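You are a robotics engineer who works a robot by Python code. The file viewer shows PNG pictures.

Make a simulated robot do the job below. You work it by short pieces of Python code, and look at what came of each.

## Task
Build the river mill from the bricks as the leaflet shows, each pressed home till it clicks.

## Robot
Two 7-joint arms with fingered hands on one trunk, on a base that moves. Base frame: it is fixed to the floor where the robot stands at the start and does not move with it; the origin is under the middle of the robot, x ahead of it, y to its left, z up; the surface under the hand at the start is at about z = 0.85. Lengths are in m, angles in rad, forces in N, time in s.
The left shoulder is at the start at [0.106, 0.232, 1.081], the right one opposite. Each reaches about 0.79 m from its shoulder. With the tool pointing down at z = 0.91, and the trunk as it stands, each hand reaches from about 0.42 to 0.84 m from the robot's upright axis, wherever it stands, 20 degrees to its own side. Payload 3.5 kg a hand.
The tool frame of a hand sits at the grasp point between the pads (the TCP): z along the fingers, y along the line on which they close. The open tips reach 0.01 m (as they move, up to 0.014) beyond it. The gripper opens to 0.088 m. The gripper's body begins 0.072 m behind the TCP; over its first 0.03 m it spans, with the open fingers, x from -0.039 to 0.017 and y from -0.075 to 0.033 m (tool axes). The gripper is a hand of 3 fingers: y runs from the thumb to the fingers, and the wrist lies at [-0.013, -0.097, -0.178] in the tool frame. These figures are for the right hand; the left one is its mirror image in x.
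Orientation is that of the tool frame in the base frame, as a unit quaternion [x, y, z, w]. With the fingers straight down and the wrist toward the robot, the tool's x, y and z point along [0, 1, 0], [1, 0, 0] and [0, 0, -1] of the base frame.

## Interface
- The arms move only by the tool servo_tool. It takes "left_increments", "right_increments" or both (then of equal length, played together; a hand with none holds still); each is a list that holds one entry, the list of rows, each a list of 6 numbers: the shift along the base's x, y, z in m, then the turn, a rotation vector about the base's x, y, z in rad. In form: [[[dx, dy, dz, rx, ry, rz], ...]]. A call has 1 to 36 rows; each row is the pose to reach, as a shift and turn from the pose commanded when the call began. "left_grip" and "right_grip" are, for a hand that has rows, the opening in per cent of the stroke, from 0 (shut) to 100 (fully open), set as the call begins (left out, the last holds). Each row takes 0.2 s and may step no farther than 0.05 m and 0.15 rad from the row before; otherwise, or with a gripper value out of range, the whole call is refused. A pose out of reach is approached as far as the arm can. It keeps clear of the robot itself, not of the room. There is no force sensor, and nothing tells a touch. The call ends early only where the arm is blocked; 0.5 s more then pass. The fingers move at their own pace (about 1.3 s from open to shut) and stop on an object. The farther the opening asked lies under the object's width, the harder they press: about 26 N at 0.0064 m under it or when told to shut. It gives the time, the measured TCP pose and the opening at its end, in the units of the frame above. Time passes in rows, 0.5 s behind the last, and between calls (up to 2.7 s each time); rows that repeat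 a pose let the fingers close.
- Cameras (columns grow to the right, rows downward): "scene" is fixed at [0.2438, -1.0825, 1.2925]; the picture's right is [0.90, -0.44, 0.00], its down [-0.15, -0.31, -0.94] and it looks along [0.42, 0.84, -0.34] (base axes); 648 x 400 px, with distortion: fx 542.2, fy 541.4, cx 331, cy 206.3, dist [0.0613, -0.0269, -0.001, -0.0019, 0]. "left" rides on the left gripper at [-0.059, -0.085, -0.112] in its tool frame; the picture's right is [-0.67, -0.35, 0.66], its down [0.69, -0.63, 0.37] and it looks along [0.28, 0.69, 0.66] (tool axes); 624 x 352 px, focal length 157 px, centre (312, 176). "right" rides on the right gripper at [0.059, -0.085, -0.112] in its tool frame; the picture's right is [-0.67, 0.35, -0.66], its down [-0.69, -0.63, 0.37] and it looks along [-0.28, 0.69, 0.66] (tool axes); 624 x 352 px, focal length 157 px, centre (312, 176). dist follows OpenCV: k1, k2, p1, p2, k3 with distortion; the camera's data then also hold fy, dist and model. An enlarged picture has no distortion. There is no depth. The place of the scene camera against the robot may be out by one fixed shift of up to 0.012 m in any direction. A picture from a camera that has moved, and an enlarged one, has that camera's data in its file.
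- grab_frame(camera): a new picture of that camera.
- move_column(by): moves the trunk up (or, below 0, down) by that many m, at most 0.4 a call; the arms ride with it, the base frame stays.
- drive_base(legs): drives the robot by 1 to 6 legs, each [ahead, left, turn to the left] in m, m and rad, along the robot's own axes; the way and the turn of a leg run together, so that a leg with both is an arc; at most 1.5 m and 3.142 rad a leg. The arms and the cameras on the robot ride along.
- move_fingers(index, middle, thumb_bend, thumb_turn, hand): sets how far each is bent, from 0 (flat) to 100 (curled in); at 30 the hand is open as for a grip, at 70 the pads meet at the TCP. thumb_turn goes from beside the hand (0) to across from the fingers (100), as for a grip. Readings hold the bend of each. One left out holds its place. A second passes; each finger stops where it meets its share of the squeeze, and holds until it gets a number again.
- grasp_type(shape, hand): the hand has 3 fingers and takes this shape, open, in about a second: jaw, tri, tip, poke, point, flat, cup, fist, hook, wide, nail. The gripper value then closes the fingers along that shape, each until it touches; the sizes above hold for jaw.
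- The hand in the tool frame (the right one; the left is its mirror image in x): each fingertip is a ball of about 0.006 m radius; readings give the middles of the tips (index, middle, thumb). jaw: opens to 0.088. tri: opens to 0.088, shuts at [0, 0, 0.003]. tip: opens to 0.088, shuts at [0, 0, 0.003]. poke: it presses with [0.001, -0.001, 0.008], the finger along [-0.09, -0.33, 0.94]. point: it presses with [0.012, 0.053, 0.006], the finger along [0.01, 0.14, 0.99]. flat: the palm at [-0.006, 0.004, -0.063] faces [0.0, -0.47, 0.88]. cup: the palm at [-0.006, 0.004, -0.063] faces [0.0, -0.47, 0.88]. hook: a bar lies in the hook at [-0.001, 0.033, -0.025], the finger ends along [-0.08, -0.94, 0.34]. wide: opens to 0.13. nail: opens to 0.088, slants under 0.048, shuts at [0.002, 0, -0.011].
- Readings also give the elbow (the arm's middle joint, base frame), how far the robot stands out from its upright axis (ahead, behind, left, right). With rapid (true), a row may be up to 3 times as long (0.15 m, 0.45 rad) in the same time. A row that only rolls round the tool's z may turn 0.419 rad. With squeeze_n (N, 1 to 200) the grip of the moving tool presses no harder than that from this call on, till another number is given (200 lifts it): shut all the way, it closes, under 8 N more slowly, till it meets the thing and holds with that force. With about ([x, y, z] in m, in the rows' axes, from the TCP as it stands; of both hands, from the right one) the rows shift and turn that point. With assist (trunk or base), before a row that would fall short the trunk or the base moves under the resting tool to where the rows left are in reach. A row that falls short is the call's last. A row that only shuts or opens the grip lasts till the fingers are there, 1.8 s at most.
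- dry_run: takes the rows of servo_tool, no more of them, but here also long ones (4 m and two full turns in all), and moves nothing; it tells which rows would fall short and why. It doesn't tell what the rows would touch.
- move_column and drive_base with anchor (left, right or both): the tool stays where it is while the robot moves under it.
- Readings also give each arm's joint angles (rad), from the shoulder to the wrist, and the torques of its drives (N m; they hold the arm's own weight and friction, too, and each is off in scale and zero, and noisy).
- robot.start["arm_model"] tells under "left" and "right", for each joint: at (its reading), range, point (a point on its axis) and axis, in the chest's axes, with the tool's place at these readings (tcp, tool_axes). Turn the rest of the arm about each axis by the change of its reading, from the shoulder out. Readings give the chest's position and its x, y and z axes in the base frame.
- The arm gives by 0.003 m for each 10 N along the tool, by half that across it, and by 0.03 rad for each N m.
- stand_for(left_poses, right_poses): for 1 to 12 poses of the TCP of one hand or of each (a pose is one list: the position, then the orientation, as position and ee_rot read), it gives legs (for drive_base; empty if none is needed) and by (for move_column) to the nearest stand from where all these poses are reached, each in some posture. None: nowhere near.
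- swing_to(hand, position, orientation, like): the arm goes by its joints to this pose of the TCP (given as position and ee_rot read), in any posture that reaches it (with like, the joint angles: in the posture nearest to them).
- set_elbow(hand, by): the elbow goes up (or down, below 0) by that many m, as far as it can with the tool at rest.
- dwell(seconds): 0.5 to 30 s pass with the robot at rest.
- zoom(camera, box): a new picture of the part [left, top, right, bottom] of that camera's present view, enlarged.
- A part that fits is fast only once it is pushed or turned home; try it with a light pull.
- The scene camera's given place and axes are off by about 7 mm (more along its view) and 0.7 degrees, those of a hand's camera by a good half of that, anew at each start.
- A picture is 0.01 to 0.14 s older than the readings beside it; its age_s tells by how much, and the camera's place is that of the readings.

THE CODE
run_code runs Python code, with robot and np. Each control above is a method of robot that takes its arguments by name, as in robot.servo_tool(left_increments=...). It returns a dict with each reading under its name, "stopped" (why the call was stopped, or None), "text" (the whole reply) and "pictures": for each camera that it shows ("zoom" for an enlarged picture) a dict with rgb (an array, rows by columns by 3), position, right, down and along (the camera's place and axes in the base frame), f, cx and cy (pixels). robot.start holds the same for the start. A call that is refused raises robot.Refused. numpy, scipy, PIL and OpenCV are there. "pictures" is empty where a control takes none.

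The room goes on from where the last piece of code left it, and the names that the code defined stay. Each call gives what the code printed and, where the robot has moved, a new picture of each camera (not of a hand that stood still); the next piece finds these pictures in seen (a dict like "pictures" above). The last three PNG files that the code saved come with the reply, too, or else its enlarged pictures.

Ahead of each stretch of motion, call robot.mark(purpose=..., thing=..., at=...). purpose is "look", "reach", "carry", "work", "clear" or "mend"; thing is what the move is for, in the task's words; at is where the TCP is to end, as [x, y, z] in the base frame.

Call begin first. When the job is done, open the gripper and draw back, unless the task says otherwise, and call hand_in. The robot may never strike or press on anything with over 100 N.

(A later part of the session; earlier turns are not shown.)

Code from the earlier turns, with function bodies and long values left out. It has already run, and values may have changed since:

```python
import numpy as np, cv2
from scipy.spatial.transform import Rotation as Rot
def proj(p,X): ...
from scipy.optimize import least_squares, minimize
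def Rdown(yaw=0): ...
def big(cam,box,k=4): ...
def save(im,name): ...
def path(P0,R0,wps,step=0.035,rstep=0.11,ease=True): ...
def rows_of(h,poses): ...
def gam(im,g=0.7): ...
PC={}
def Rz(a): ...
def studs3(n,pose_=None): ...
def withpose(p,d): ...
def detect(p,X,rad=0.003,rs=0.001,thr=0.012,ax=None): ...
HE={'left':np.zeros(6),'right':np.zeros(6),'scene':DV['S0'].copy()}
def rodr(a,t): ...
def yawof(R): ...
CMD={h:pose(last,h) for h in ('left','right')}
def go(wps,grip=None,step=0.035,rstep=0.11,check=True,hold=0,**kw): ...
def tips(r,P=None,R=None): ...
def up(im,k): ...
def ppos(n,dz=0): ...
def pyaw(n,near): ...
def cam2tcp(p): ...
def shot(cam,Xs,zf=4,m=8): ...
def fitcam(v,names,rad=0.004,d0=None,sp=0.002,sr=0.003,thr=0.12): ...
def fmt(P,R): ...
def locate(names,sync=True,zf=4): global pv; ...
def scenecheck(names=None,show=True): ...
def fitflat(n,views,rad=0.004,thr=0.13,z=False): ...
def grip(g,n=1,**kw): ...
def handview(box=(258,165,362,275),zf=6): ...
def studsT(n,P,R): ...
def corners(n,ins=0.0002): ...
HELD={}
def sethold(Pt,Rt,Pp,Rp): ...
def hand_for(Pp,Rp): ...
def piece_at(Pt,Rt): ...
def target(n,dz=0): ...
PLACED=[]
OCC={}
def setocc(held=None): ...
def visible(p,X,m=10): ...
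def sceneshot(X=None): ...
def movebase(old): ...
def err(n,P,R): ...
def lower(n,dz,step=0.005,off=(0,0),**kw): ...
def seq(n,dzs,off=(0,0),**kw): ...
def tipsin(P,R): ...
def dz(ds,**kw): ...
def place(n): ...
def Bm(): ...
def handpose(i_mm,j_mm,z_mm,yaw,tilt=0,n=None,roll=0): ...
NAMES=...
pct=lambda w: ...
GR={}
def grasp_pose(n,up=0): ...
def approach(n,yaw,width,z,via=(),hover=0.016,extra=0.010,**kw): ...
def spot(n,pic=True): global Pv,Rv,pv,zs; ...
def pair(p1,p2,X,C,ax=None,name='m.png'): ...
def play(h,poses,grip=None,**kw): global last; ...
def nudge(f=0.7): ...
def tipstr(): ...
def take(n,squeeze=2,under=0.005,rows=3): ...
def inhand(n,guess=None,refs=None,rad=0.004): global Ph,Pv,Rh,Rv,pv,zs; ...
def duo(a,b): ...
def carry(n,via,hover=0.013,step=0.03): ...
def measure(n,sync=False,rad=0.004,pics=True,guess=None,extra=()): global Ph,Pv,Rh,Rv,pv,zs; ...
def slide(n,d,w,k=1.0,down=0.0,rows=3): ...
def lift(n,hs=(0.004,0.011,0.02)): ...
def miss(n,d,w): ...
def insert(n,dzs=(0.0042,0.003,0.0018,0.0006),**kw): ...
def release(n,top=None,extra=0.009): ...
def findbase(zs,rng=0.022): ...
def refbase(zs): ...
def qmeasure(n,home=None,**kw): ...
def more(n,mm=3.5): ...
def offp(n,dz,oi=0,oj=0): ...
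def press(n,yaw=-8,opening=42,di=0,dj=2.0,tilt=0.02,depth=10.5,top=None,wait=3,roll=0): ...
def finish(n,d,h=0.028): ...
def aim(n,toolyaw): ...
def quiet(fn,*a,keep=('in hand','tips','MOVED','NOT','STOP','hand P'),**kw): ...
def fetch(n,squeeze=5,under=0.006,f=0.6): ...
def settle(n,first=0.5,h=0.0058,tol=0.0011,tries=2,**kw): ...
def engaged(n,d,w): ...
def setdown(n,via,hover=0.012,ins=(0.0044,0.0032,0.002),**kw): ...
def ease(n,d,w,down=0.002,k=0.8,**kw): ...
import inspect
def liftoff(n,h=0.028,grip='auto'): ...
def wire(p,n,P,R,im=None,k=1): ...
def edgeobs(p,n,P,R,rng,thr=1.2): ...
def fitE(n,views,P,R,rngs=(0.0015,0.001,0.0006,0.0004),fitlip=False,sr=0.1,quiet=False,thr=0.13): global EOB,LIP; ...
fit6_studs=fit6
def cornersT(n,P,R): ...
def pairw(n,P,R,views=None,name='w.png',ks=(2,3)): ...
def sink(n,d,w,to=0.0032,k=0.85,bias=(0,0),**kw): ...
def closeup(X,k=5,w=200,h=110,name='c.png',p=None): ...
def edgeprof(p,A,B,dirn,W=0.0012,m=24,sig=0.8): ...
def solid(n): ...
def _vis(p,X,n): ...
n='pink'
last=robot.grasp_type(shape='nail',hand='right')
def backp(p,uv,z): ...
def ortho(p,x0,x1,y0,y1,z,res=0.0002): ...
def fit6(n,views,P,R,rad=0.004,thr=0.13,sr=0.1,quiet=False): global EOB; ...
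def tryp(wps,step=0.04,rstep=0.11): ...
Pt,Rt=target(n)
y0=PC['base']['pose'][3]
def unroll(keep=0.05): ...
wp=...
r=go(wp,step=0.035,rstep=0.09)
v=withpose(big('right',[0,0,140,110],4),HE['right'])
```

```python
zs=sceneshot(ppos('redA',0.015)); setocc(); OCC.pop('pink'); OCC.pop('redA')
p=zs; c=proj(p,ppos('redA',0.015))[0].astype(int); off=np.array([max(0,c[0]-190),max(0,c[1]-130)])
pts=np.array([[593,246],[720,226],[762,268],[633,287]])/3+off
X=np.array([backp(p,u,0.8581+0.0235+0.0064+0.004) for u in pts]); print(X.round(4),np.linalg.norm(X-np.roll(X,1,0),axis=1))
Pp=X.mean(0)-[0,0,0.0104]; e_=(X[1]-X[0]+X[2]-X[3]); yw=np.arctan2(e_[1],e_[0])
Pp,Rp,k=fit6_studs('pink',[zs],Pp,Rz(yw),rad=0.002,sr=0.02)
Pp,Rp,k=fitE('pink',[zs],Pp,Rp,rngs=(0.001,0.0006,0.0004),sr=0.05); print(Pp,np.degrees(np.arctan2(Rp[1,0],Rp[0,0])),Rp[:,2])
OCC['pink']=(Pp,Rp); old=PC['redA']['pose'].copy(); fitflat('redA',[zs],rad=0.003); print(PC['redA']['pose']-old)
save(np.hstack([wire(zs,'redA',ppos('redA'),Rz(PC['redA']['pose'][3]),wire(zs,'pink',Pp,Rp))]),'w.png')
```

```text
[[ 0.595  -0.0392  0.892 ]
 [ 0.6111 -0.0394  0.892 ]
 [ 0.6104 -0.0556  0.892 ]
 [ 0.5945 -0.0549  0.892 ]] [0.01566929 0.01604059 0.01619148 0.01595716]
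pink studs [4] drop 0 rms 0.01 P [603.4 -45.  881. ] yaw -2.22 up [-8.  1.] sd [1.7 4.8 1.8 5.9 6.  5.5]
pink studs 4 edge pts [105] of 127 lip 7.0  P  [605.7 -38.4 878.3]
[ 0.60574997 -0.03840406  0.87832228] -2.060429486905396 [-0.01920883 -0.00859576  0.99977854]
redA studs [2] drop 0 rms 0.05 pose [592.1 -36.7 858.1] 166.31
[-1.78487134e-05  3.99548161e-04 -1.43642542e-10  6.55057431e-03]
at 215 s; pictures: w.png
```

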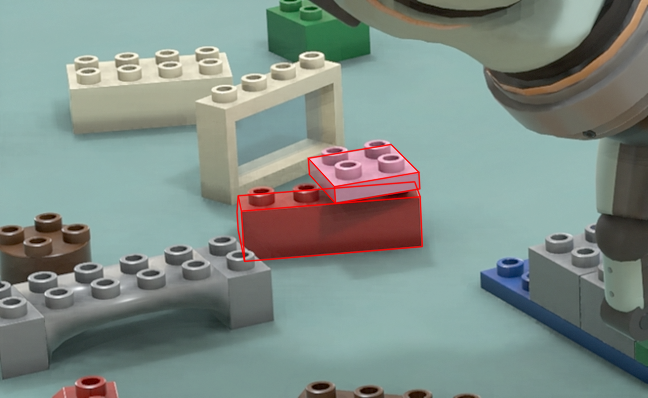

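```python
for k in ('position','right','down','along'): v[k]=pv[k]
print(PC['pink']['pose'])
c=np.array(zs['position']); ray=(Pp-c)/np.linalg.norm(Pp-c); res=[]
for z in np.arange(0.8775,0.8825,0.0005):
    P_=Pp+ray*(z-Pp[2])/ray[2]; print(round(z,4),P_.round(4),proj(v,P_+Rp@np.array([[0.0158,-0.0158,0],[0.0158,-0.0158,0.0064],[0.0158,0.0158,0],[0.0158,0.0158,0.0064]]).T.T if False else P_+np.array([[0.0158,0.0158,0],[0.0158,0.0158,0.0064],[0.0158,-0.0158,0],[0.0158,-0.0158,0.0064]])@Rp.T).round(0).tolist())
save(wire(v,'redA',ppos('redA'),Rz(PC['redA']['pose'][3]),wire(v,'pink',Pp,Rp)),'w.png')
```

```text
[ 0.37363738  0.28364525  0.85813156 -1.7063304 ]
0.8775 [ 0.6065 -0.0363  0.8775] [[236.0, 24.0], [220.0, -26.0], [392.0, 202.0], [383.0, 162.0]]
0.878 [ 0.606  -0.0376  0.878 ] [[237.0, 27.0], [221.0, -23.0], [394.0, 206.0], [385.0, 165.0]]
0.8785 [ 0.6056 -0.0389  0.8785] [[238.0, 29.0], [221.0, -21.0], [396.0, 209.0], [386.0, 168.0]]
0.879 [ 0.6052 -0.0401  0.879 ] [[239.0, 32.0], [222.0, -18.0], [398.0, 213.0], [388.0, 172.0]]
0.8795 [ 0.6047 -0.0414  0.8795] [[240.0, 35.0], [223.0, -16.0], [399.0, 216.0], [390.0, 175.0]]
0.88 [ 0.6043 -0.0427  0.88  ] [[241.0, 38.0], [224.0, -13.0], [401.0, 220.0], [392.0, 179.0]]
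0.8805 [ 0.6038 -0.044   0.8805] [[242.0, 40.0], [225.0, -11.0], [403.0, 224.0], [394.0, 183.0]]
0.881 [ 0.6034 -0.0452  0.881 ] [[243.0, 43.0], [226.0, -8.0], [405.0, 228.0], [396.0, 186.0]]
0.8815 [ 0.603  -0.0465  0.8815] [[244.0, 46.0], [227.0, -5.0], [407.0, 231.0], [398.0, 190.0]]
0.882 [ 0.6025 -0.0478  0.882 ] [[245.0, 49.0], [228.0, -3.0], [409.0, 235.0], [400.0, 194.0]]
0.8825 [ 0.6021 -0.0491  0.8825] [[246.0, 52.0], [229.0, 0.0], [411.0, 239.0], [402.0, 197.0]]
at 215 s; pictures: w.png
```

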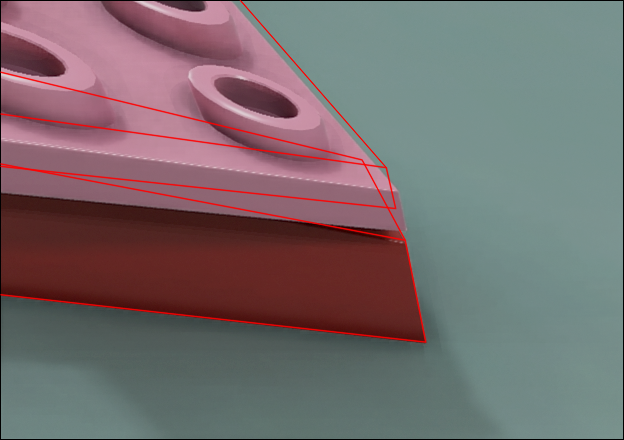

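```python
PC['pink']['pose']=np.array([0.6030,-0.0465,0.8815,np.radians(-2.1)])
def grasp_pose(n,up=0):
    g=GR[n]; R=Rdown(np.radians(pyaw(n,g['yaw'])+g.get('dyaw',0)))
    P=ppos(n,g['z']+up)+R[:,0]*g.get('dx',0.001)+R[:,1]*g.get('dy',0)
    return P,Rot.from_rotvec(-g.get('tilt',0)*R[:,0]).as_matrix()@R
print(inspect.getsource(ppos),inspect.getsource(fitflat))
GR[n]=dict(yaw=-92,width=0.032,z=-0.0062,extra=0.010,dx=-0.002,dy=0.0013,tilt=0.055)
print(grasp_pose(n))
robot.mark(purpose='mend',thing=NAMES[n],at=grasp_pose(n)[0].tolist())
P0,R0=CMD['right']
r=go([(P0+[0,-0.002,0.022],R0),(np.array([0.645,-0.16,0.925]),-25),grasp_pose(n,0.04),grasp_pose(n,0.018)],grip=pct(0.042),step=0.03,rstep=0.13,squeeze_n=200)
```

```text
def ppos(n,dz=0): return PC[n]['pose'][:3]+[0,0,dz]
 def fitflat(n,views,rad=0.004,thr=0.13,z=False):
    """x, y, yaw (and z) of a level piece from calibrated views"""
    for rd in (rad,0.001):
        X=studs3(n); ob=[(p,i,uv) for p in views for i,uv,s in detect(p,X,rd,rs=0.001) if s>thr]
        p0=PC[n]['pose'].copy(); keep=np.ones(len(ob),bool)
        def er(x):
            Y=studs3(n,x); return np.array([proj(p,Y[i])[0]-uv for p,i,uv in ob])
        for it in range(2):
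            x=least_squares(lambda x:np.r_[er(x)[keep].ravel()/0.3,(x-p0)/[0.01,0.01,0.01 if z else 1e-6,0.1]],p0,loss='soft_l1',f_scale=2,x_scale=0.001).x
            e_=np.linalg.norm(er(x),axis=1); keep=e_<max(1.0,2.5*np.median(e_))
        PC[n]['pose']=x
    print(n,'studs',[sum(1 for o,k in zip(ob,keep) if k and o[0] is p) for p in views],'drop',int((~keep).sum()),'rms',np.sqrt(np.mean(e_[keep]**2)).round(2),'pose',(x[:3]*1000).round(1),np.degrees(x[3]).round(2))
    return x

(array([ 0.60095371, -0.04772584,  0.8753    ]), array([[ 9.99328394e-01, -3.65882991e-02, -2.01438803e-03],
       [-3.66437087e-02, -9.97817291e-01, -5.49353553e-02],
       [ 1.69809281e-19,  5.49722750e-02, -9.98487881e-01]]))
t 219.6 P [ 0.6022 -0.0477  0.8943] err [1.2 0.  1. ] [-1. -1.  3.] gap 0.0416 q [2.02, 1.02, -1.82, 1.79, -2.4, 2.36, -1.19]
at 220 s; pictures: scene, right
```

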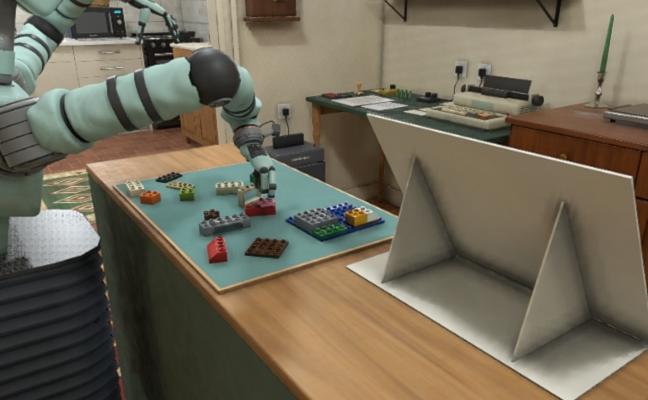

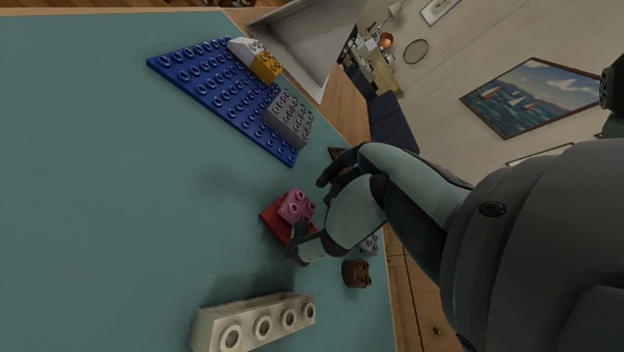

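```python
setocc(); OCC.pop(n); zs=sceneshot(ppos(n,0.01)); refs=['base','window','round','greyA','greyB']
v=shot('right',np.vstack([studs3(k) for k in refs+[n]]),3.5); pv,o=fitcam(v,refs); Pv,Rv=cam2tcp(pv)
Ph,Rh,k=fit6(n,[pv,zs],ppos(n),Rz(PC[n]['pose'][3]),rad=0.002)
print(Ph,Rh[:,2]); PC[n]['pose']=np.r_[Ph,np.arctan2(Rh[1,0],Rh[0,0])]
print('cmd err',((Pv-CMD['right'][0])*1000).round(1),'tips vs piece',((tips(last,Pv,Rv)-Ph)@Rdown(yawof(Rv))*1000).round(1).tolist())
pairw(n,Ph,Rh)
```

```text
right fit {'base': 48, 'window': 0, 'round': 4, 'greyA': 8, 'greyB': 8} drop 4 rms 0.26 d [-0.5 -0.2 -1.1 -1.  -0.4 -0.4]
pink studs [3, 2] drop 0 rms 0.16 P [603.  -46.4 881.4] yaw -2.34 up [-3. -2.] sd [0.1 0.1 0.1 6.  8.6 3.7]
pink studs+edges 5 181 moved 0.06  P 
[ 0.60295077 -0.04639654  0.88134775] [ 0.0045886  -0.00332696  0.99998394]
cmd err [1.3 0.8 0.2] tips vs piece [[0.6, 25.7, -23.7], [-8.4, -4.5, -51.3], [-0.2, -27.2, -22.6]]
at 220 s; pictures: w.png
```

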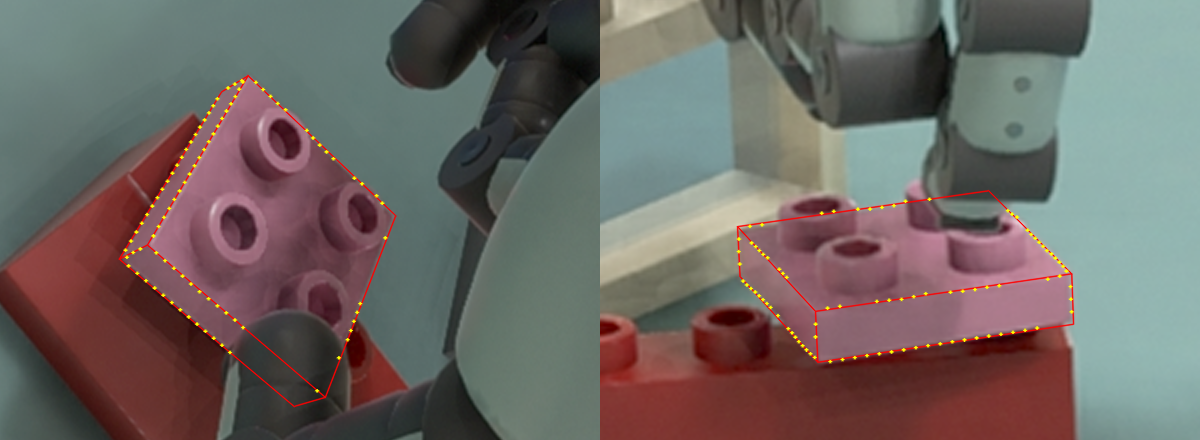

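```python
GR[n]['z']=-0.0066; GR[n]['dy']=0.0012; nudge(0.7)
r=go([grasp_pose(n,0)],step=0.008,rstep=0.04)
def handnow(refs,n):
    global pv,zs,Pv,Rv
    setocc(); OCC.pop(n); zs=sceneshot(ppos(n,0.01))
    v=shot('right',np.vstack([studs3(k) for k in refs+[n]]),3.5); pv,o=quiet(fitcam,v,refs); Pv,Rv=cam2tcp(pv)
    print('cmd err',((Pv-CMD['right'][0])*1000).round(1),'tips vs piece',((tips(last,Pv,Rv)-ppos(n))@Rdown(yawof(Rv))*1000).round(1).tolist())
handnow(refs,n); pairw(n,ppos(n),Rz(PC[n]['pose'][3]))
```

```text
t 220.7 P [ 0.6006 -0.0486  0.8768] err [-0.3 -1.1  2.1] [ 1.  1. -1.] gap 0.0416 q [1.97, 1.01, -1.81, 1.79, -2.4, 2.33, -1.14]

cmd err [ 0.1 -0.3  0. ] tips vs piece [[-0.6, 26.7, -4.9], [-9.6, -3.5, -32.5], [-1.4, -26.2, -3.8]]
at 221 s; pictures: scene, right, w.png
```

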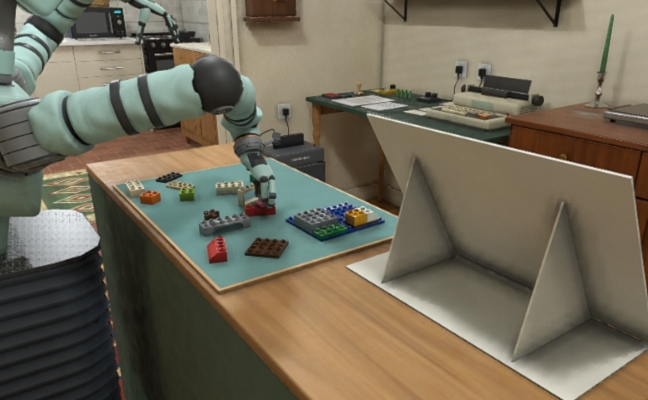

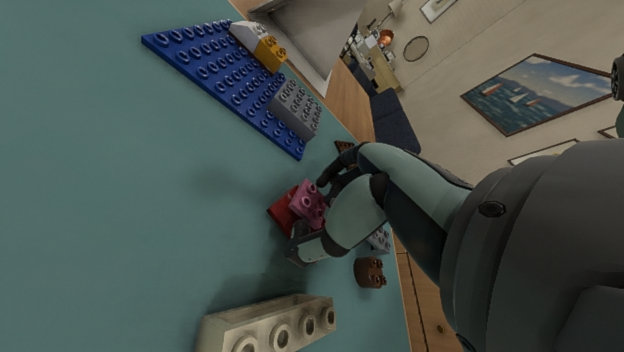

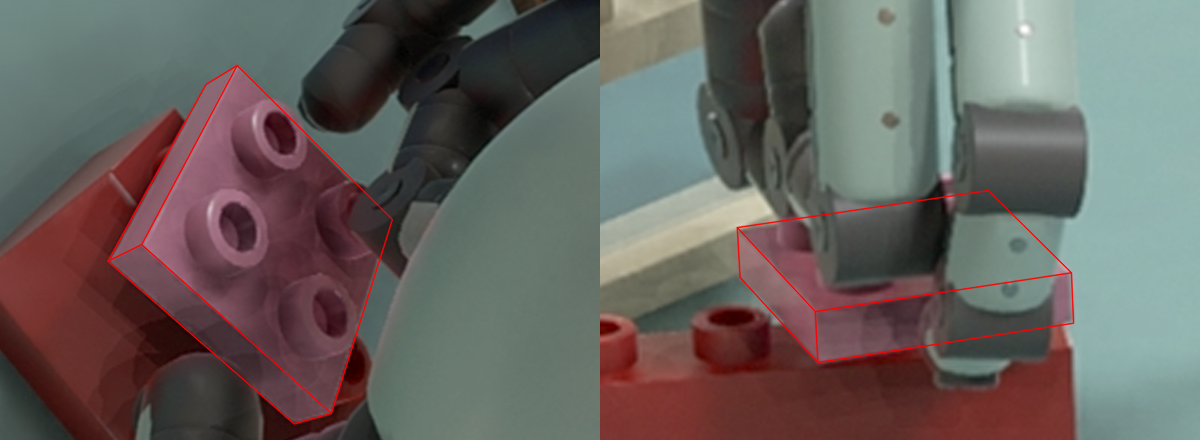

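```python
r=play('right',[CMD['right']]*3,pct(0.0255),squeeze_n=4); print(tipstr())
sethold(Pv,Rv,ppos(n),Rz(PC[n]['pose'][3])); aim(n,0)
robot.mark(purpose='carry',thing=NAMES[n],at=hand_for(*target(n))[0].tolist())
P0,R0=CMD['right']; play('right',[(P0+[0,0,h_],R0) for h_ in (0.005,0.012,0.02)])
setocc(); OCC.pop(n); zs=sceneshot(ppos(n,0.02))
v=shot('right',np.vstack([studs3(k) for k in refs+[n]]),3.5); pv,o=quiet(fitcam,v,refs); Pv,Rv=cam2tcp(pv)
Ph,Rh,k=fit6(n,[pv,zs],*piece_at(Pv,Rv)); sethold(Pv,Rv,Ph,Rh)
print('in hand',(HELD['p']*1000).round(1),HELD['R'][:,2].round(3),'tips in piece',((tips(last,Pv,Rv)-Ph)@Rh*1000).round(1).tolist(),Rh[:,2].round(3)); pairw(n,Ph,Rh)
```

```text
t 222.3 P [ 0.6007 -0.0486  0.8769] err [-0.2 -1.1  2.2] [ 1. -1. -1.] gap 0.0264 q [1.97, 1.01, -1.81, 1.79, -2.4, 2.33, -1.14]
[[0.5, 18.1, -10.1], [-8.5, -3.1, -45.1], [1.4, -22.4, -11.7]]
aim (1, 1, 0.0064, 90) off 0.2
t 223.3 P [ 0.6007 -0.05    0.8944] err [-0.2 -2.5 -0.3] [-1. -1. -1.] gap 0.0264 q [2.02, 1.02, -1.82, 1.8, -2.39, 2.35, -1.18]

pink studs [3, 0] drop 0 rms 0.0 P [602.9 -47.2 900.3] yaw -2.28 up [-5.  7.] sd [0.3 0.4 0.3 8.2 8.6 5.7]
pink studs+edges 3 163 moved 0.21  P 
in hand [ 1.9 -0.8 -6.6] [ 0.01   0.049 -0.999] tips in piece [[-1.4, -18.7, 4.4], [-10.1, 2.9, 39.7], [-0.6, 21.8, 4.0]] [0.009 0.005 1.   ]
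at 223 s; pictures: scene, right, w.png
```

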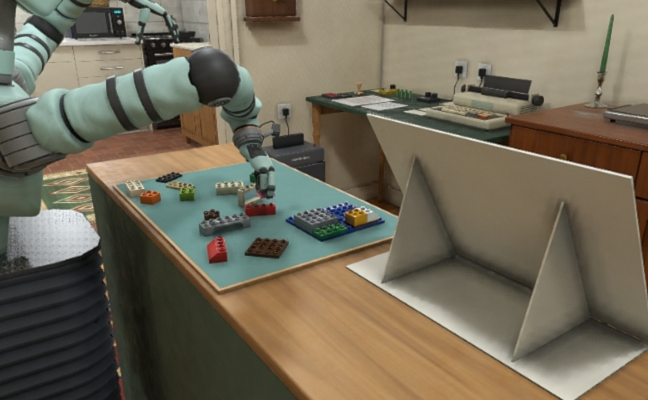

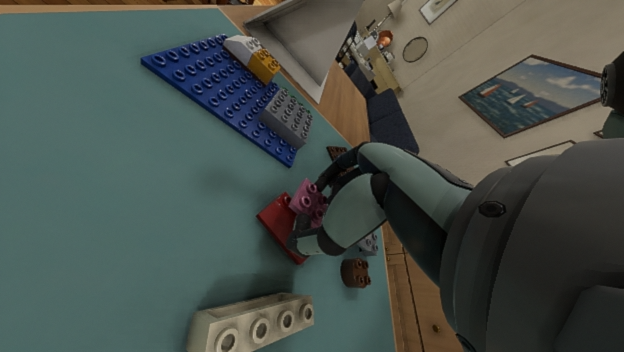

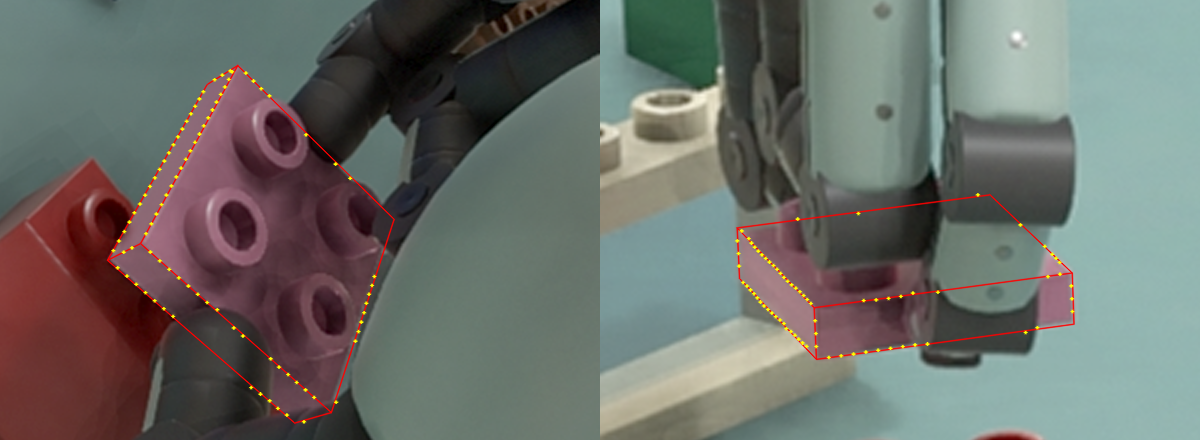

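```python
wp=[(np.array([0.615,-0.085,0.915]),-78),(np.array([0.65,-0.18,0.92]),-22),offp(n,0.032,0,-0.006),offp(n,0.0125,-0.001,-0.004)]
print(tryp(wp+[offp(n,0.0)]))
r=go(wp,step=0.03,rstep=0.12)
if r and not r.get('bad'): d,w=qmeasure(n); print(((tips(last,Pv,Rv)-Ph)@Bm()*1000).round(1).tolist())
```

```text
every row is in reach
t 228.1 P [ 0.6593 -0.2189  0.8779] err [-0.2 -0.3  1.1] [ 3. -3. -2.] gap 0.0264 q [1.79, 1.82, -1.84, 1.88, -1.92, 0.64, -2.73]
BASE search 0.126 [-0.3 -0.3 -0. ] | BASE MOVED [0.3 0.3 0.  0.2] | cmd err [ 0.  -1.4  0.7] [ 3. -3. -5.] | in hand [ 2.  -0.7 -6.4] tips [[18.6, -1.6, 4.7], [-3.2, -10.3, 39.9], [-21.9, -0.6, 4.2]] | >> pink off target (i,j,up) mm [-1.12 -5.3  12.92] turn mrad [15. -1. -6.] | pink studs [3, 4] drop 0 rms 0.11 | pink studs+edges 7 165 moved 0.11 
[[18.6, -1.6, 4.7], [-3.2, -10.3, 39.9], [-21.9, -0.6, 4.2]]
at 228 s; pictures: scene, right, m.png
```

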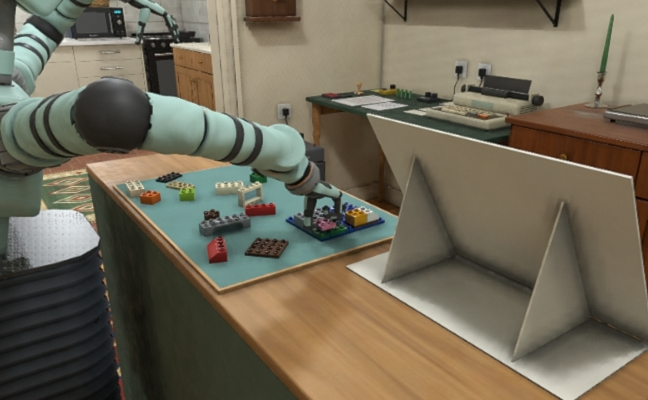

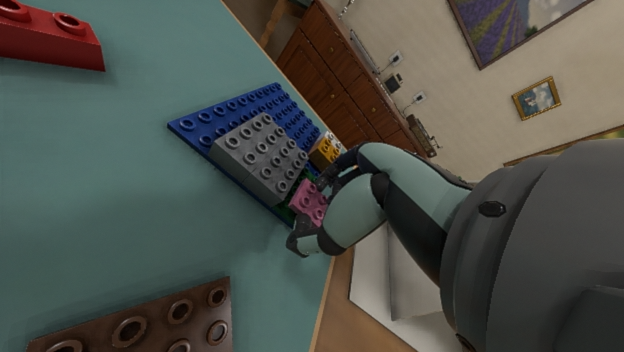

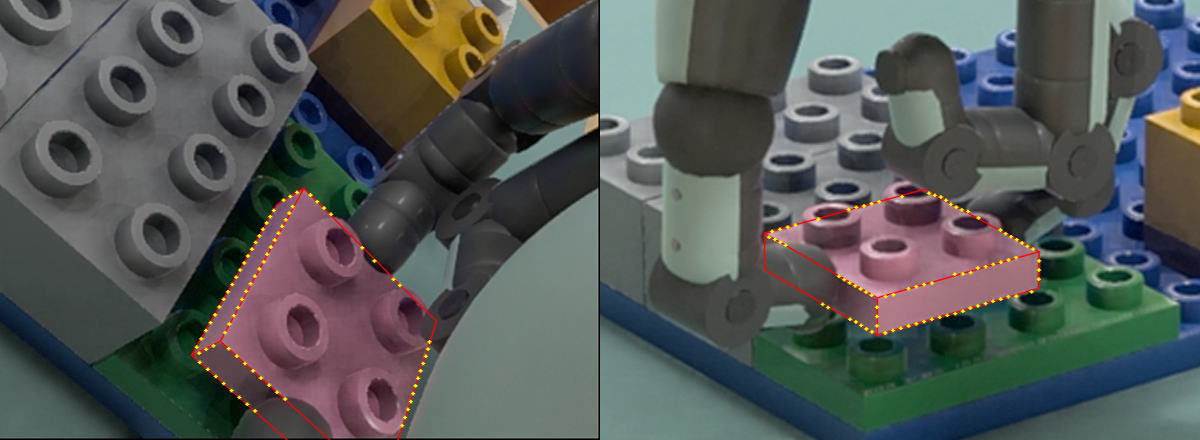

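```python
nudge(0.6); go([offp(n,0.009,0,-0.0012),offp(n,0.0056,0,-0.0007)],step=0.004,rstep=0.02,check=False); d,w=qmeasure(n)
```

```text
t 229.2 P [ 0.6592 -0.2162  0.868 ] err [-0.6 -0.8 -2.2] [-1. -2.  7.] gap 0.0264 q [1.78, 1.8, -1.84, 1.88, -1.97, 0.63, -2.68]
BASE search 0.125 [-0.3 -0.3 -0. ] | BASE MOVED [ 0.3  0.3 -0.  -0.2] | cmd err [ 0.5 -0.1 -1.6] [-0. -1.  3.] | in hand [ 2.  -0.7 -6.4] tips [[18.6, -1.4, 4.6], [-3.1, -9.7, 40.0], [-21.9, -0.7, 4.2]] | >> pink off target (i,j,up) mm [ 0.45 -0.98  4.09] turn mrad [ 3. -1.  5.] | pink studs [3, 4] drop 0 rms 0.12 | pink studs+edges 7 149 moved 0.09
at 229 s; pictures: scene, right, m.png
```

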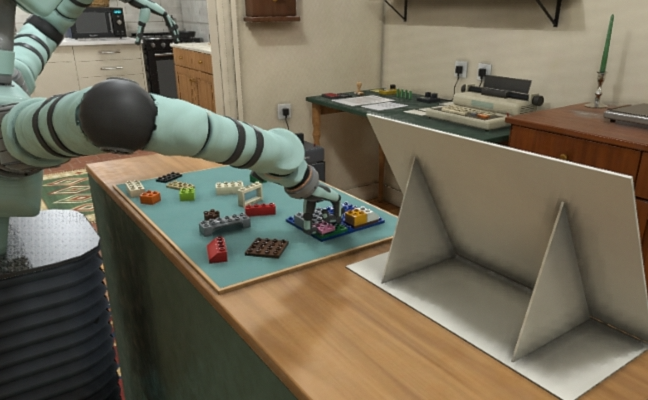

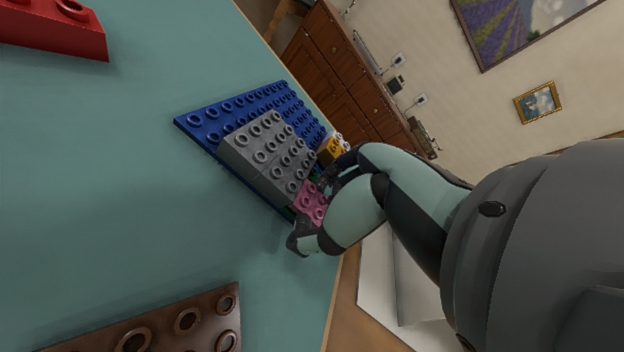

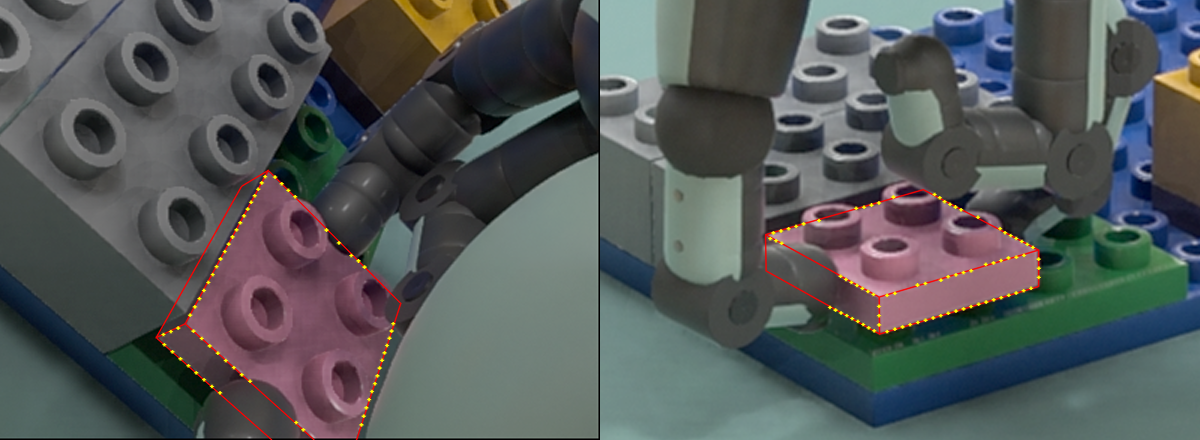

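```python
print(PC['base']['pose'])
def modelstuds():
    B=PC['base']['pose']; X=np.vstack([studs3(k) for k in ['base']+PLACED]); return (X-np.r_[B[:2],0])@Rz(B[3])
def jointbase(zs,rad=0.0015):
    L=modelstuds(); b=PC['base']['pose'].copy(); x=np.r_[b[:2],b[3]]
    W=lambda x:L@Rz(x[2]).T+np.r_[x[:2],0]
    for rd in (rad,0.0006):
        ob=[(i,uv) for i,uv,s in detect(zs,W(x),rd,rs=0.0007) if s>0.14]
        if len(ob)<6: return None,len(ob),9
        I=[o[0] for o in ob]; U=np.array([o[1] for o in ob]); keep=np.ones(len(I),bool)
        for it in range(2):
            x=least_squares(lambda x:(proj(zs,W(x)[I])-U)[keep].ravel()/0.3,x,loss='soft_l1',f_scale=2,x_scale=0.001).x
            e_=np.linalg.norm(proj(zs,W(x)[I])-U,axis=1); keep=e_<max(0.8,2.5*np.median(e_))
    return np.r_[x[:2],b[2],x[2]],int(keep.sum()),np.sqrt(np.mean(e_[keep]**2))
refbase_old=refbase
def refbase(zs):
    old=PC['base']['pose'].copy(); x,k,rms=jointbase(zs)
    if x is None or k<9 or rms>0.6:
        print('BASE joint fit poor',k,rms); refbase_old(zs); return
    d=x-old
    if np.linalg.norm(d[:2])>0.00025 or abs(d[3])>0.003:
        PC['base']['pose']=x; print('BASE MOVED',(d*1000).round(1),k); movebase(old)
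        for q in PLACED:
            if q in OCC: OCC[q]=(PC[q]['pose'][:3],Rz(PC[q]['pose'][3]))
setocc((n,Ph,Rh)); print(jointbase(sceneshot()))
d,w=qmeasure(n,pics=False)
```

```text
[ 0.71301998 -0.15447358  0.85813154  0.174358  ]
(array([ 0.71299022, -0.15453077,  0.85813154,  0.1742285 ]), 21, np.float64(0.2382861396814007))
cmd err [ 0.5 -0.1 -1.6] [-0. -1.  3.] | in hand [ 2.  -0.7 -6.4] tips [[18.6, -1.4, 4.6], [-3.1, -9.7, 40.0], [-21.9, -0.7, 4.2]] | >> pink off target (i,j,up) mm [ 0.45 -0.98  4.09] turn mrad [ 3. -1.  5.] | pink studs [3, 4] drop 0 rms 0.11 | pink studs+edges 7 150 moved 0.09
at 229 s; pictures: 1438_zoom.png, 1439_zoom.png, 1440_zoom.png
```

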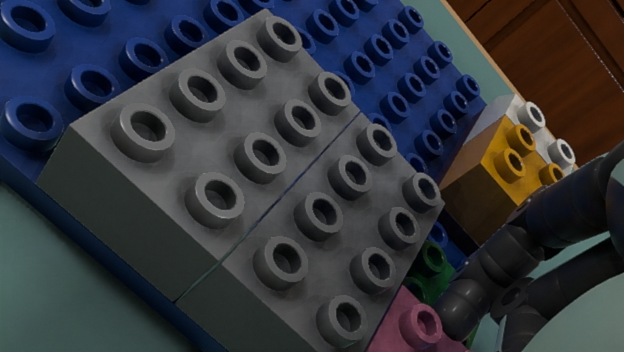

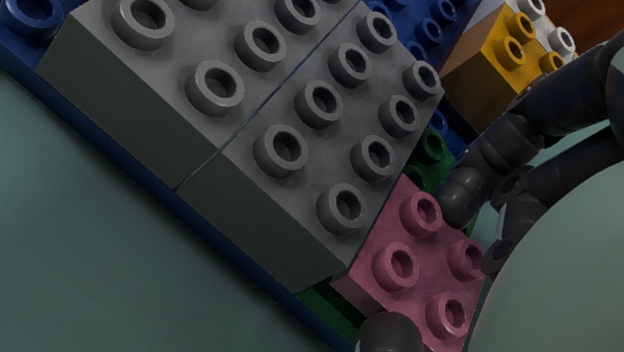

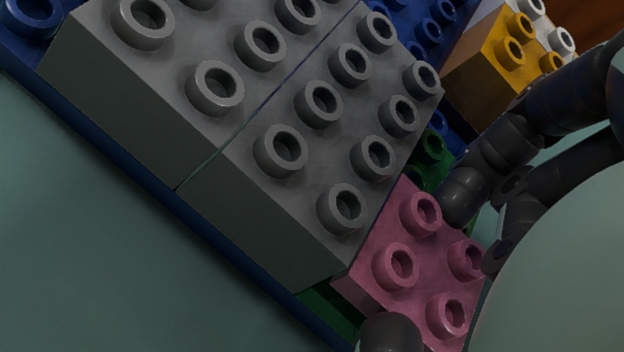

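```python
slide(n,d,w,k=1.0,down=0.0004,rows=2); d,w=qmeasure(n)
```

```text
t 229.8 P [ 0.6583 -0.2159  0.8684] err [-0.9 -1.4 -1.4] [ 2. -4.  2.] gap 0.0264 q [1.78, 1.8, -1.84, 1.89, -1.99, 0.63, -2.66]
cmd err [ 0.4 -1.3 -1.1] [ 2. -2. -1.] | in hand [ 2.  -0.7 -6.4] tips [[18.6, -1.6, 4.7], [-3.2, -9.8, 40.0], [-21.9, -0.5, 4.1]] | >> pink off target (i,j,up) mm [-0.24 -1.15  4.11] turn mrad [ 4. -3. -3.] | pink studs [3, 4] drop 0 rms 0.18 | pink studs+edges 7 151 moved 0.07
at 230 s; pictures: scene, m.png
```

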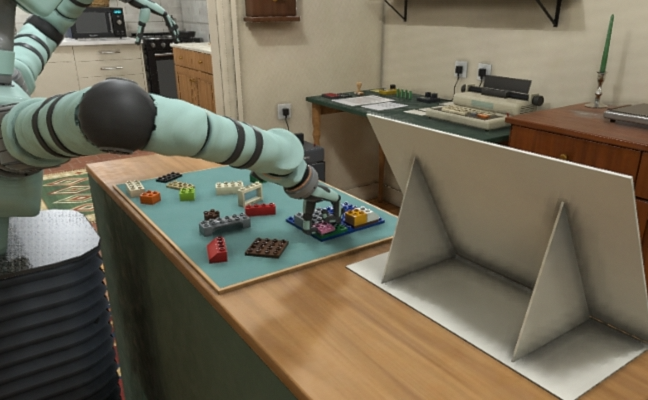

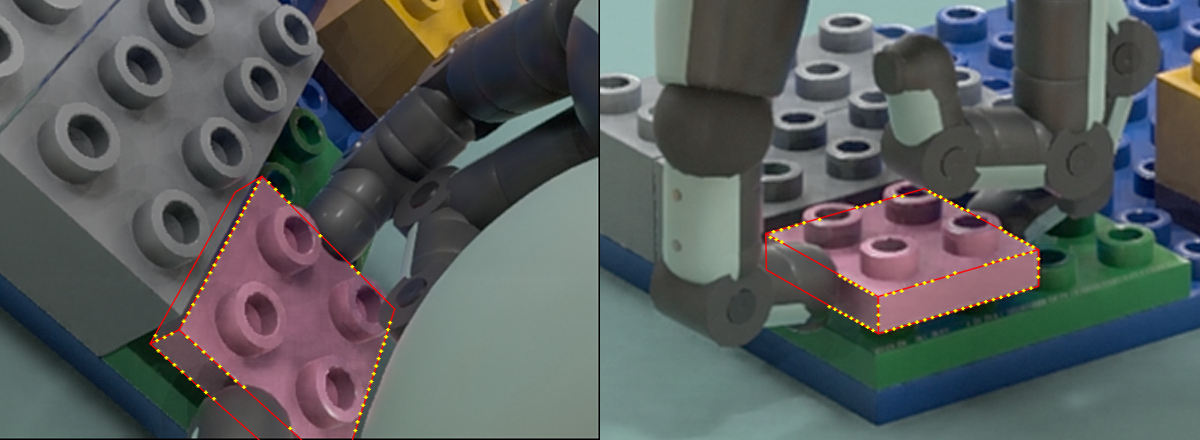

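```python
slide(n,d,w,k=1.0,down=0.0002,rows=2); d,w=qmeasure(n)
```

```text
t 230.4 P [ 0.6587 -0.2132  0.8685] err [-0.6  0.1 -1.1] [-1. -4. -1.] gap 0.0264 q [1.78, 1.8, -1.84, 1.9, -2.0, 0.64, -2.65]
cmd err [-0.7 -0.9 -0.7] [ 1. -2. -3.] | in hand [ 1.8 -0.7 -6.5] tips [[18.6, -1.4, 4.6], [-3.2, -9.6, 39.9], [-20.4, -0.7, 3.4]] | >> pink off target (i,j,up) mm [-1.05  0.42  4.39] turn mrad [ 6. -2.  0.] | pink studs [3, 4] drop 0 rms 0.14 | pink studs+edges 7 113 moved 0.09
at 230 s; pictures: scene, m.png
```

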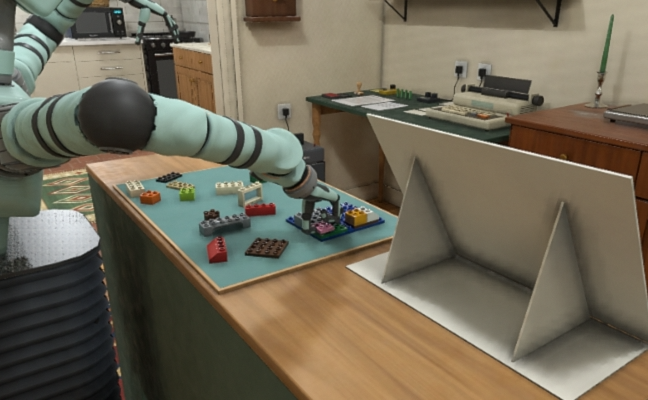

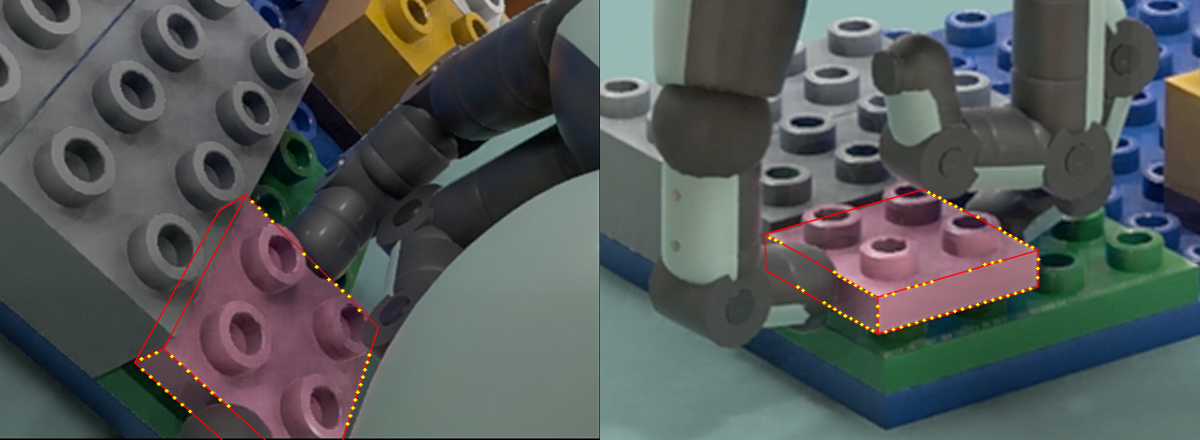

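```python
slide(n,d*[1,0.6,1],w,k=0.95,down=0.0007,rows=2); d,w=qmeasure(n)
```

```text
t 230.9 P [ 0.6593 -0.213   0.8679] err [-1.   0.4 -1. ] [ 0. -0.  0.] gap 0.0264 q [1.78, 1.8, -1.84, 1.89, -2.0, 0.63, -2.65]
BASE MOVED [ 0.3  0.2  0.  -0.6] 22 | cmd err [-0.3 -0.6 -0.7] [ 1. -2. -3.] | in hand [ 1.7 -0.8 -6.6] tips [[18.7, -1.2, 4.5], [-3.2, -9.4, 39.8], [-22.1, -0.6, 2.9]] | >> pink off target (i,j,up) mm [0.09 0.08 3.79] turn mrad [-20.  -2.   2.] | pink studs [3, 4] drop 0 rms 0.14 | pink studs+edges 7 117 moved 0.09
at 231 s; pictures: scene, m.png
```

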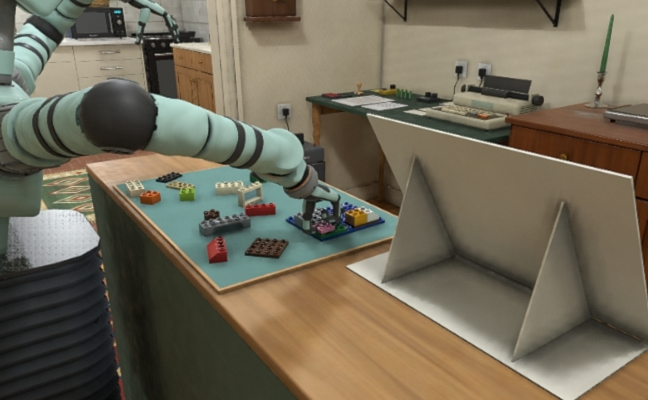

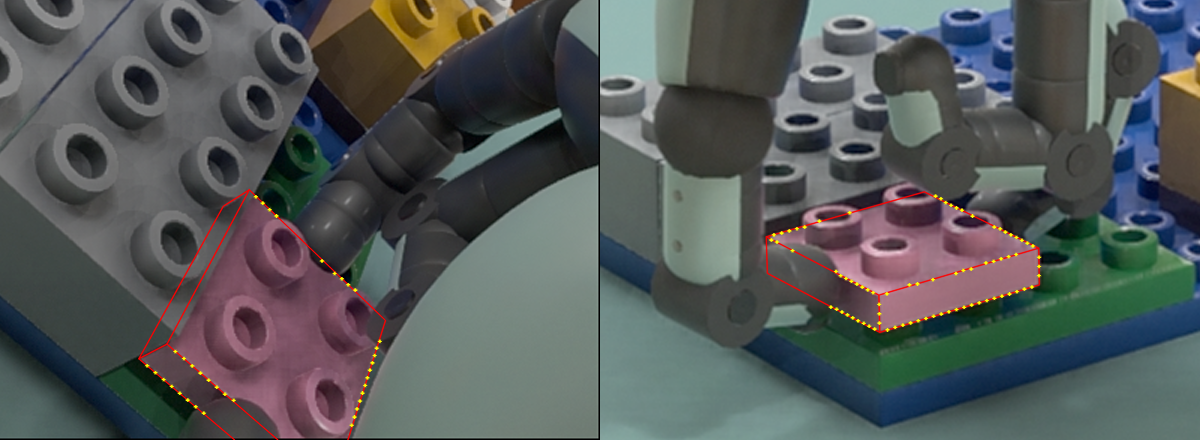

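```python
P0,R0=CMD['right']; play('right',[(P0-[0,0,0.001],R0)])
robot.mark(purpose='work',thing=NAMES[n],at=handpose(0,2,18,0,0,n)[0].tolist())
P0,R0=CMD['right']
play('right',[(P0,R0),(P0+[0,0,0.0008],R0)]+[(P0+[0,0,h_],R0) for h_ in (0.004,0.012,0.024,0.036,0.044)],pct(0.038),squeeze_n=200)
d,w=qmeasure(n,home=0.0034)
```

```text
t 231.2 P [ 0.6598 -0.2144  0.8683] err [-0.5 -1.   0.4] [ 2. -1.  0.] gap 0.0265 q [1.77, 1.8, -1.84, 1.89, -2.0, 0.63, -2.64]
t 233.8 P [ 0.6602 -0.2134  0.9126] err [-0.1 -0.   0.7] [ 2. -1.  0.] gap 0.0378 q [1.84, 1.84, -1.77, 1.89, -1.91, 0.77, -2.8]
cmd err [ 0.  -0.9 -0.5] [ 2. -2. -5.] | in hand [ 1.9 -3.3 36.9] tips [[24.5, -1.2, 50.0], [-4.3, -9.9, 77.3], [-24.4, -0.7, 47.5]] | >> pink off target (i,j,up) mm [ 0.16 -0.14  3.39] turn mrad [-17.  -8.   5.] | pink studs [4, 4] drop 0 rms 0.41 | pink studs+edges 8 165 moved 0.08
at 234 s; pictures: scene, right, m.png
```

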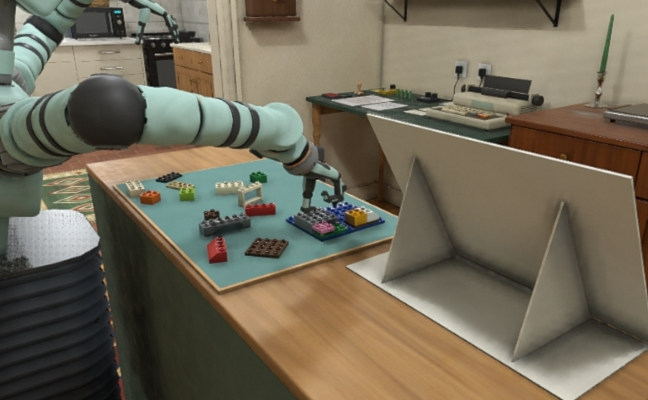

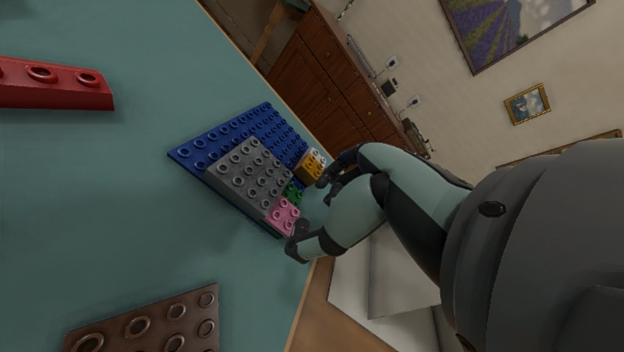

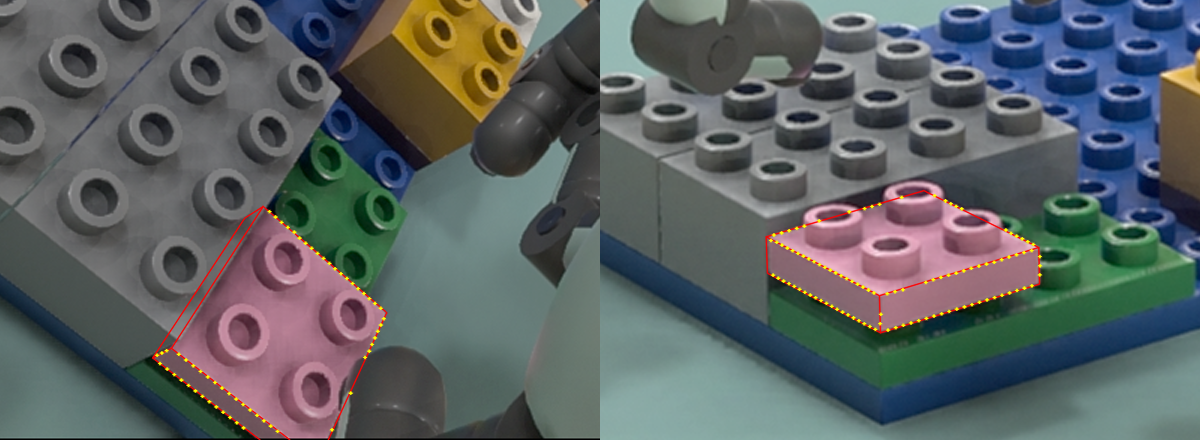

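```python
last=robot.grasp_type(shape='jaw',hand='right')
nudge(0.6); d,w=press(n,yaw=-5,opening=13,di=0.3,dj=2,tilt=0.04,depth=7.5,wait=5)
print((np.array(last['right_fingertips'])*1000).round(1).tolist(), ((tips(last,Pv,Rv)-Ph)@Bm()*1000).round(1).tolist())
```

```text
t 237.5 P [ 0.6568 -0.2092  0.8873] err [-1.7  1.4  5.5] [-2. -3.  5.] gap 0.0121 q [1.78, 1.81, -1.78, 1.92, -2.08, 0.76, -2.57]
torque q1 1.69
BASE joint fit poor 0 9 | BASE search 0.134 [ 6.   1.1 10.5] | BASE MOVED [-0.3  0.1  0.   2.9] | cmd err [-1.3  0.8  4.9] [-2. -4.  4.] | in hand [-3.4  7.  15.8] tips [[-0.6, 8.0, 13.3], [-0.6, -5.8, 14.3], [-12.5, 3.8, 16.2]] | >> pink off target (i,j,up) mm [-0.   -0.41  0.36] turn mrad [ -8. -26. -14.] | pink studs [0, 2] drop 0 rms 0.0 | pink studs+edges 1 120 moved 0.31 
[[4.5, 6.2, 2.4], [-9.3, 7.6, 1.5], [-0.9, -5.1, -1.0]] [[-0.6, 8.0, 13.3], [-0.6, -5.8, 14.3], [-12.5, 3.8, 16.2]]
at 237 s; pictures: scene, right, m.png
```

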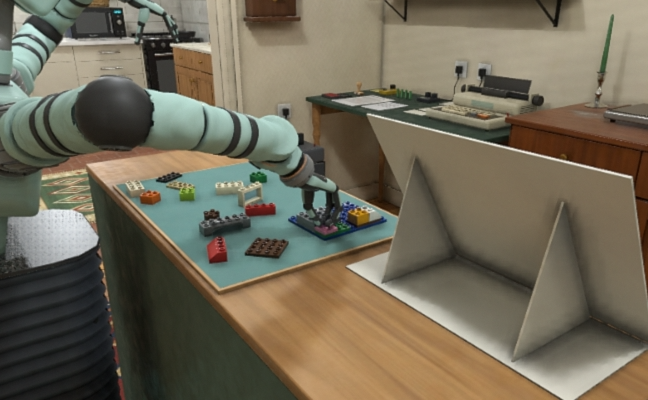

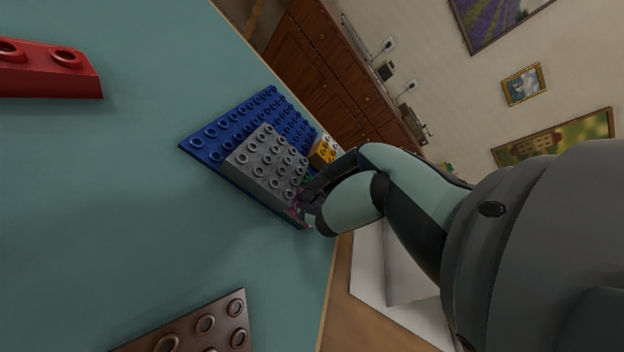

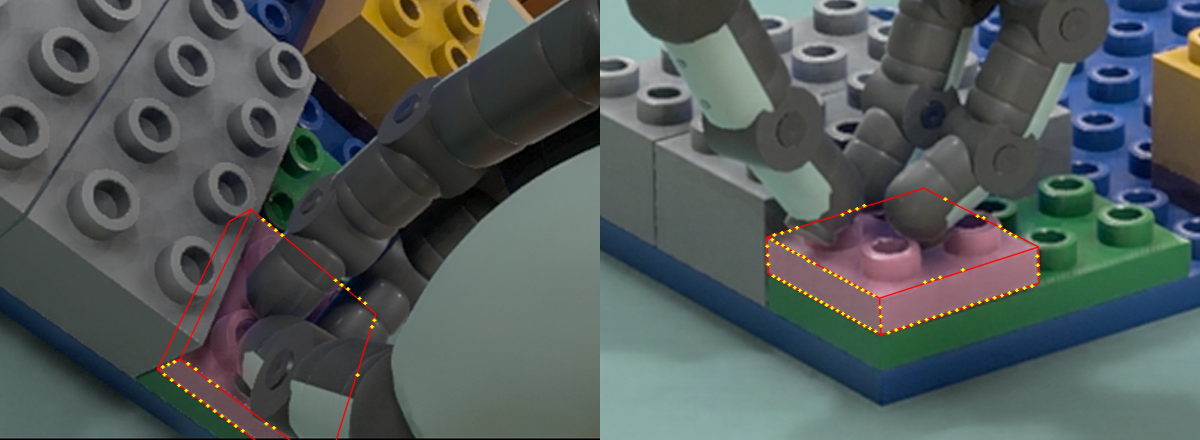

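```python
def refbase(zs):
    old=PC['base']['pose'].copy(); x,k,rms=jointbase(zs)
    if x is None or k<9 or rms>0.6:
        print('BASE joint fit poor',k,rms); refbase_old(zs)
        for q in PLACED:
            if q in OCC: OCC[q]=(PC[q]['pose'][:3],Rz(PC[q]['pose'][3]))
        old=PC['base']['pose'].copy(); x,k,rms=jointbase(zs)
        if x is None or k<9 or rms>0.6: return
    d=x-old
    if np.linalg.norm(d[:2])>0.00025 or abs(d[3])>0.003:
        PC['base']['pose']=x; print('BASE MOVED',(d*1000).round(1),k); movebase(old)
        for q in PLACED:
            if q in OCC: OCC[q]=(PC[q]['pose'][:3],Rz(PC[q]['pose'][3]))
d,w=qmeasure(n,home=0.0003,pics=False); print(PC['base']['pose'])
robot.mark(purpose='mend',thing=NAMES[n],at=handpose(0.5,2,18,-5,0,n)[0].tolist())
P0,R0=CMD['right']; top=6.4
ps=[(P0+[0,0,0.006],R0),(P0+[0,0,0.0115],R0)]+[handpose(1.0,1.5,z,-5,0.02,n) for z in (top+17,top+15.5,top+12,top+9,top+6,top+4)]
r=play('right',ps); d,w=qmeasure(n,home=0.0001); print(((tips(last,Pv,Rv)-Ph)@Bm()*1000).round(1).tolist())
```

```text
cmd err [-1.3  0.8  4.9] [-2. -4.  4.] | in hand [-3.4  7.  15.8] tips [[-0.6, 8.0, 13.3], [-0.6, -5.8, 14.3], [-12.5, 3.8, 16.2]] | >> pink off target (i,j,up) mm [-0.   -0.39  0.36] turn mrad [ -8. -26. -14.] | pink studs [0, 2] drop 0 rms 0.0 | pink studs+edges 2 122 moved 0.26 
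[ 0.71900268 -0.15304161  0.85813154  0.18709374]
t 239.4 P [ 0.667  -0.2097  0.8877] err [1.2 0.7 6.4] [ -5. -13.   2.] gap 0.0126 q [1.78, 1.78, -1.77, 1.87, -2.02, 0.78, -2.63]
BASE MOVED [ 0.4 -0.1  0.   2.6] 22 | cmd err [1.3 0.3 7.5] [ -5. -11.   1.] | in hand [-2.  -2.  18.1] tips [[13.9, 7.2, 15.4], [10.5, -7.9, 16.8], [-11.2, 3.0, 15.5]] | >> pink off target (i,j,up) mm [ 0.15 -0.11 -0.21] turn mrad [ -5.   1. -10.] | pink studs [1, 3] drop 0 rms 0.22 | pink studs+edges 4 133 moved 0.2 
[[13.9, 7.2, 15.4], [10.5, -7.9, 16.8], [-11.2, 3.0, 15.5]]
at 239 s; pictures: scene, right, m.png
```

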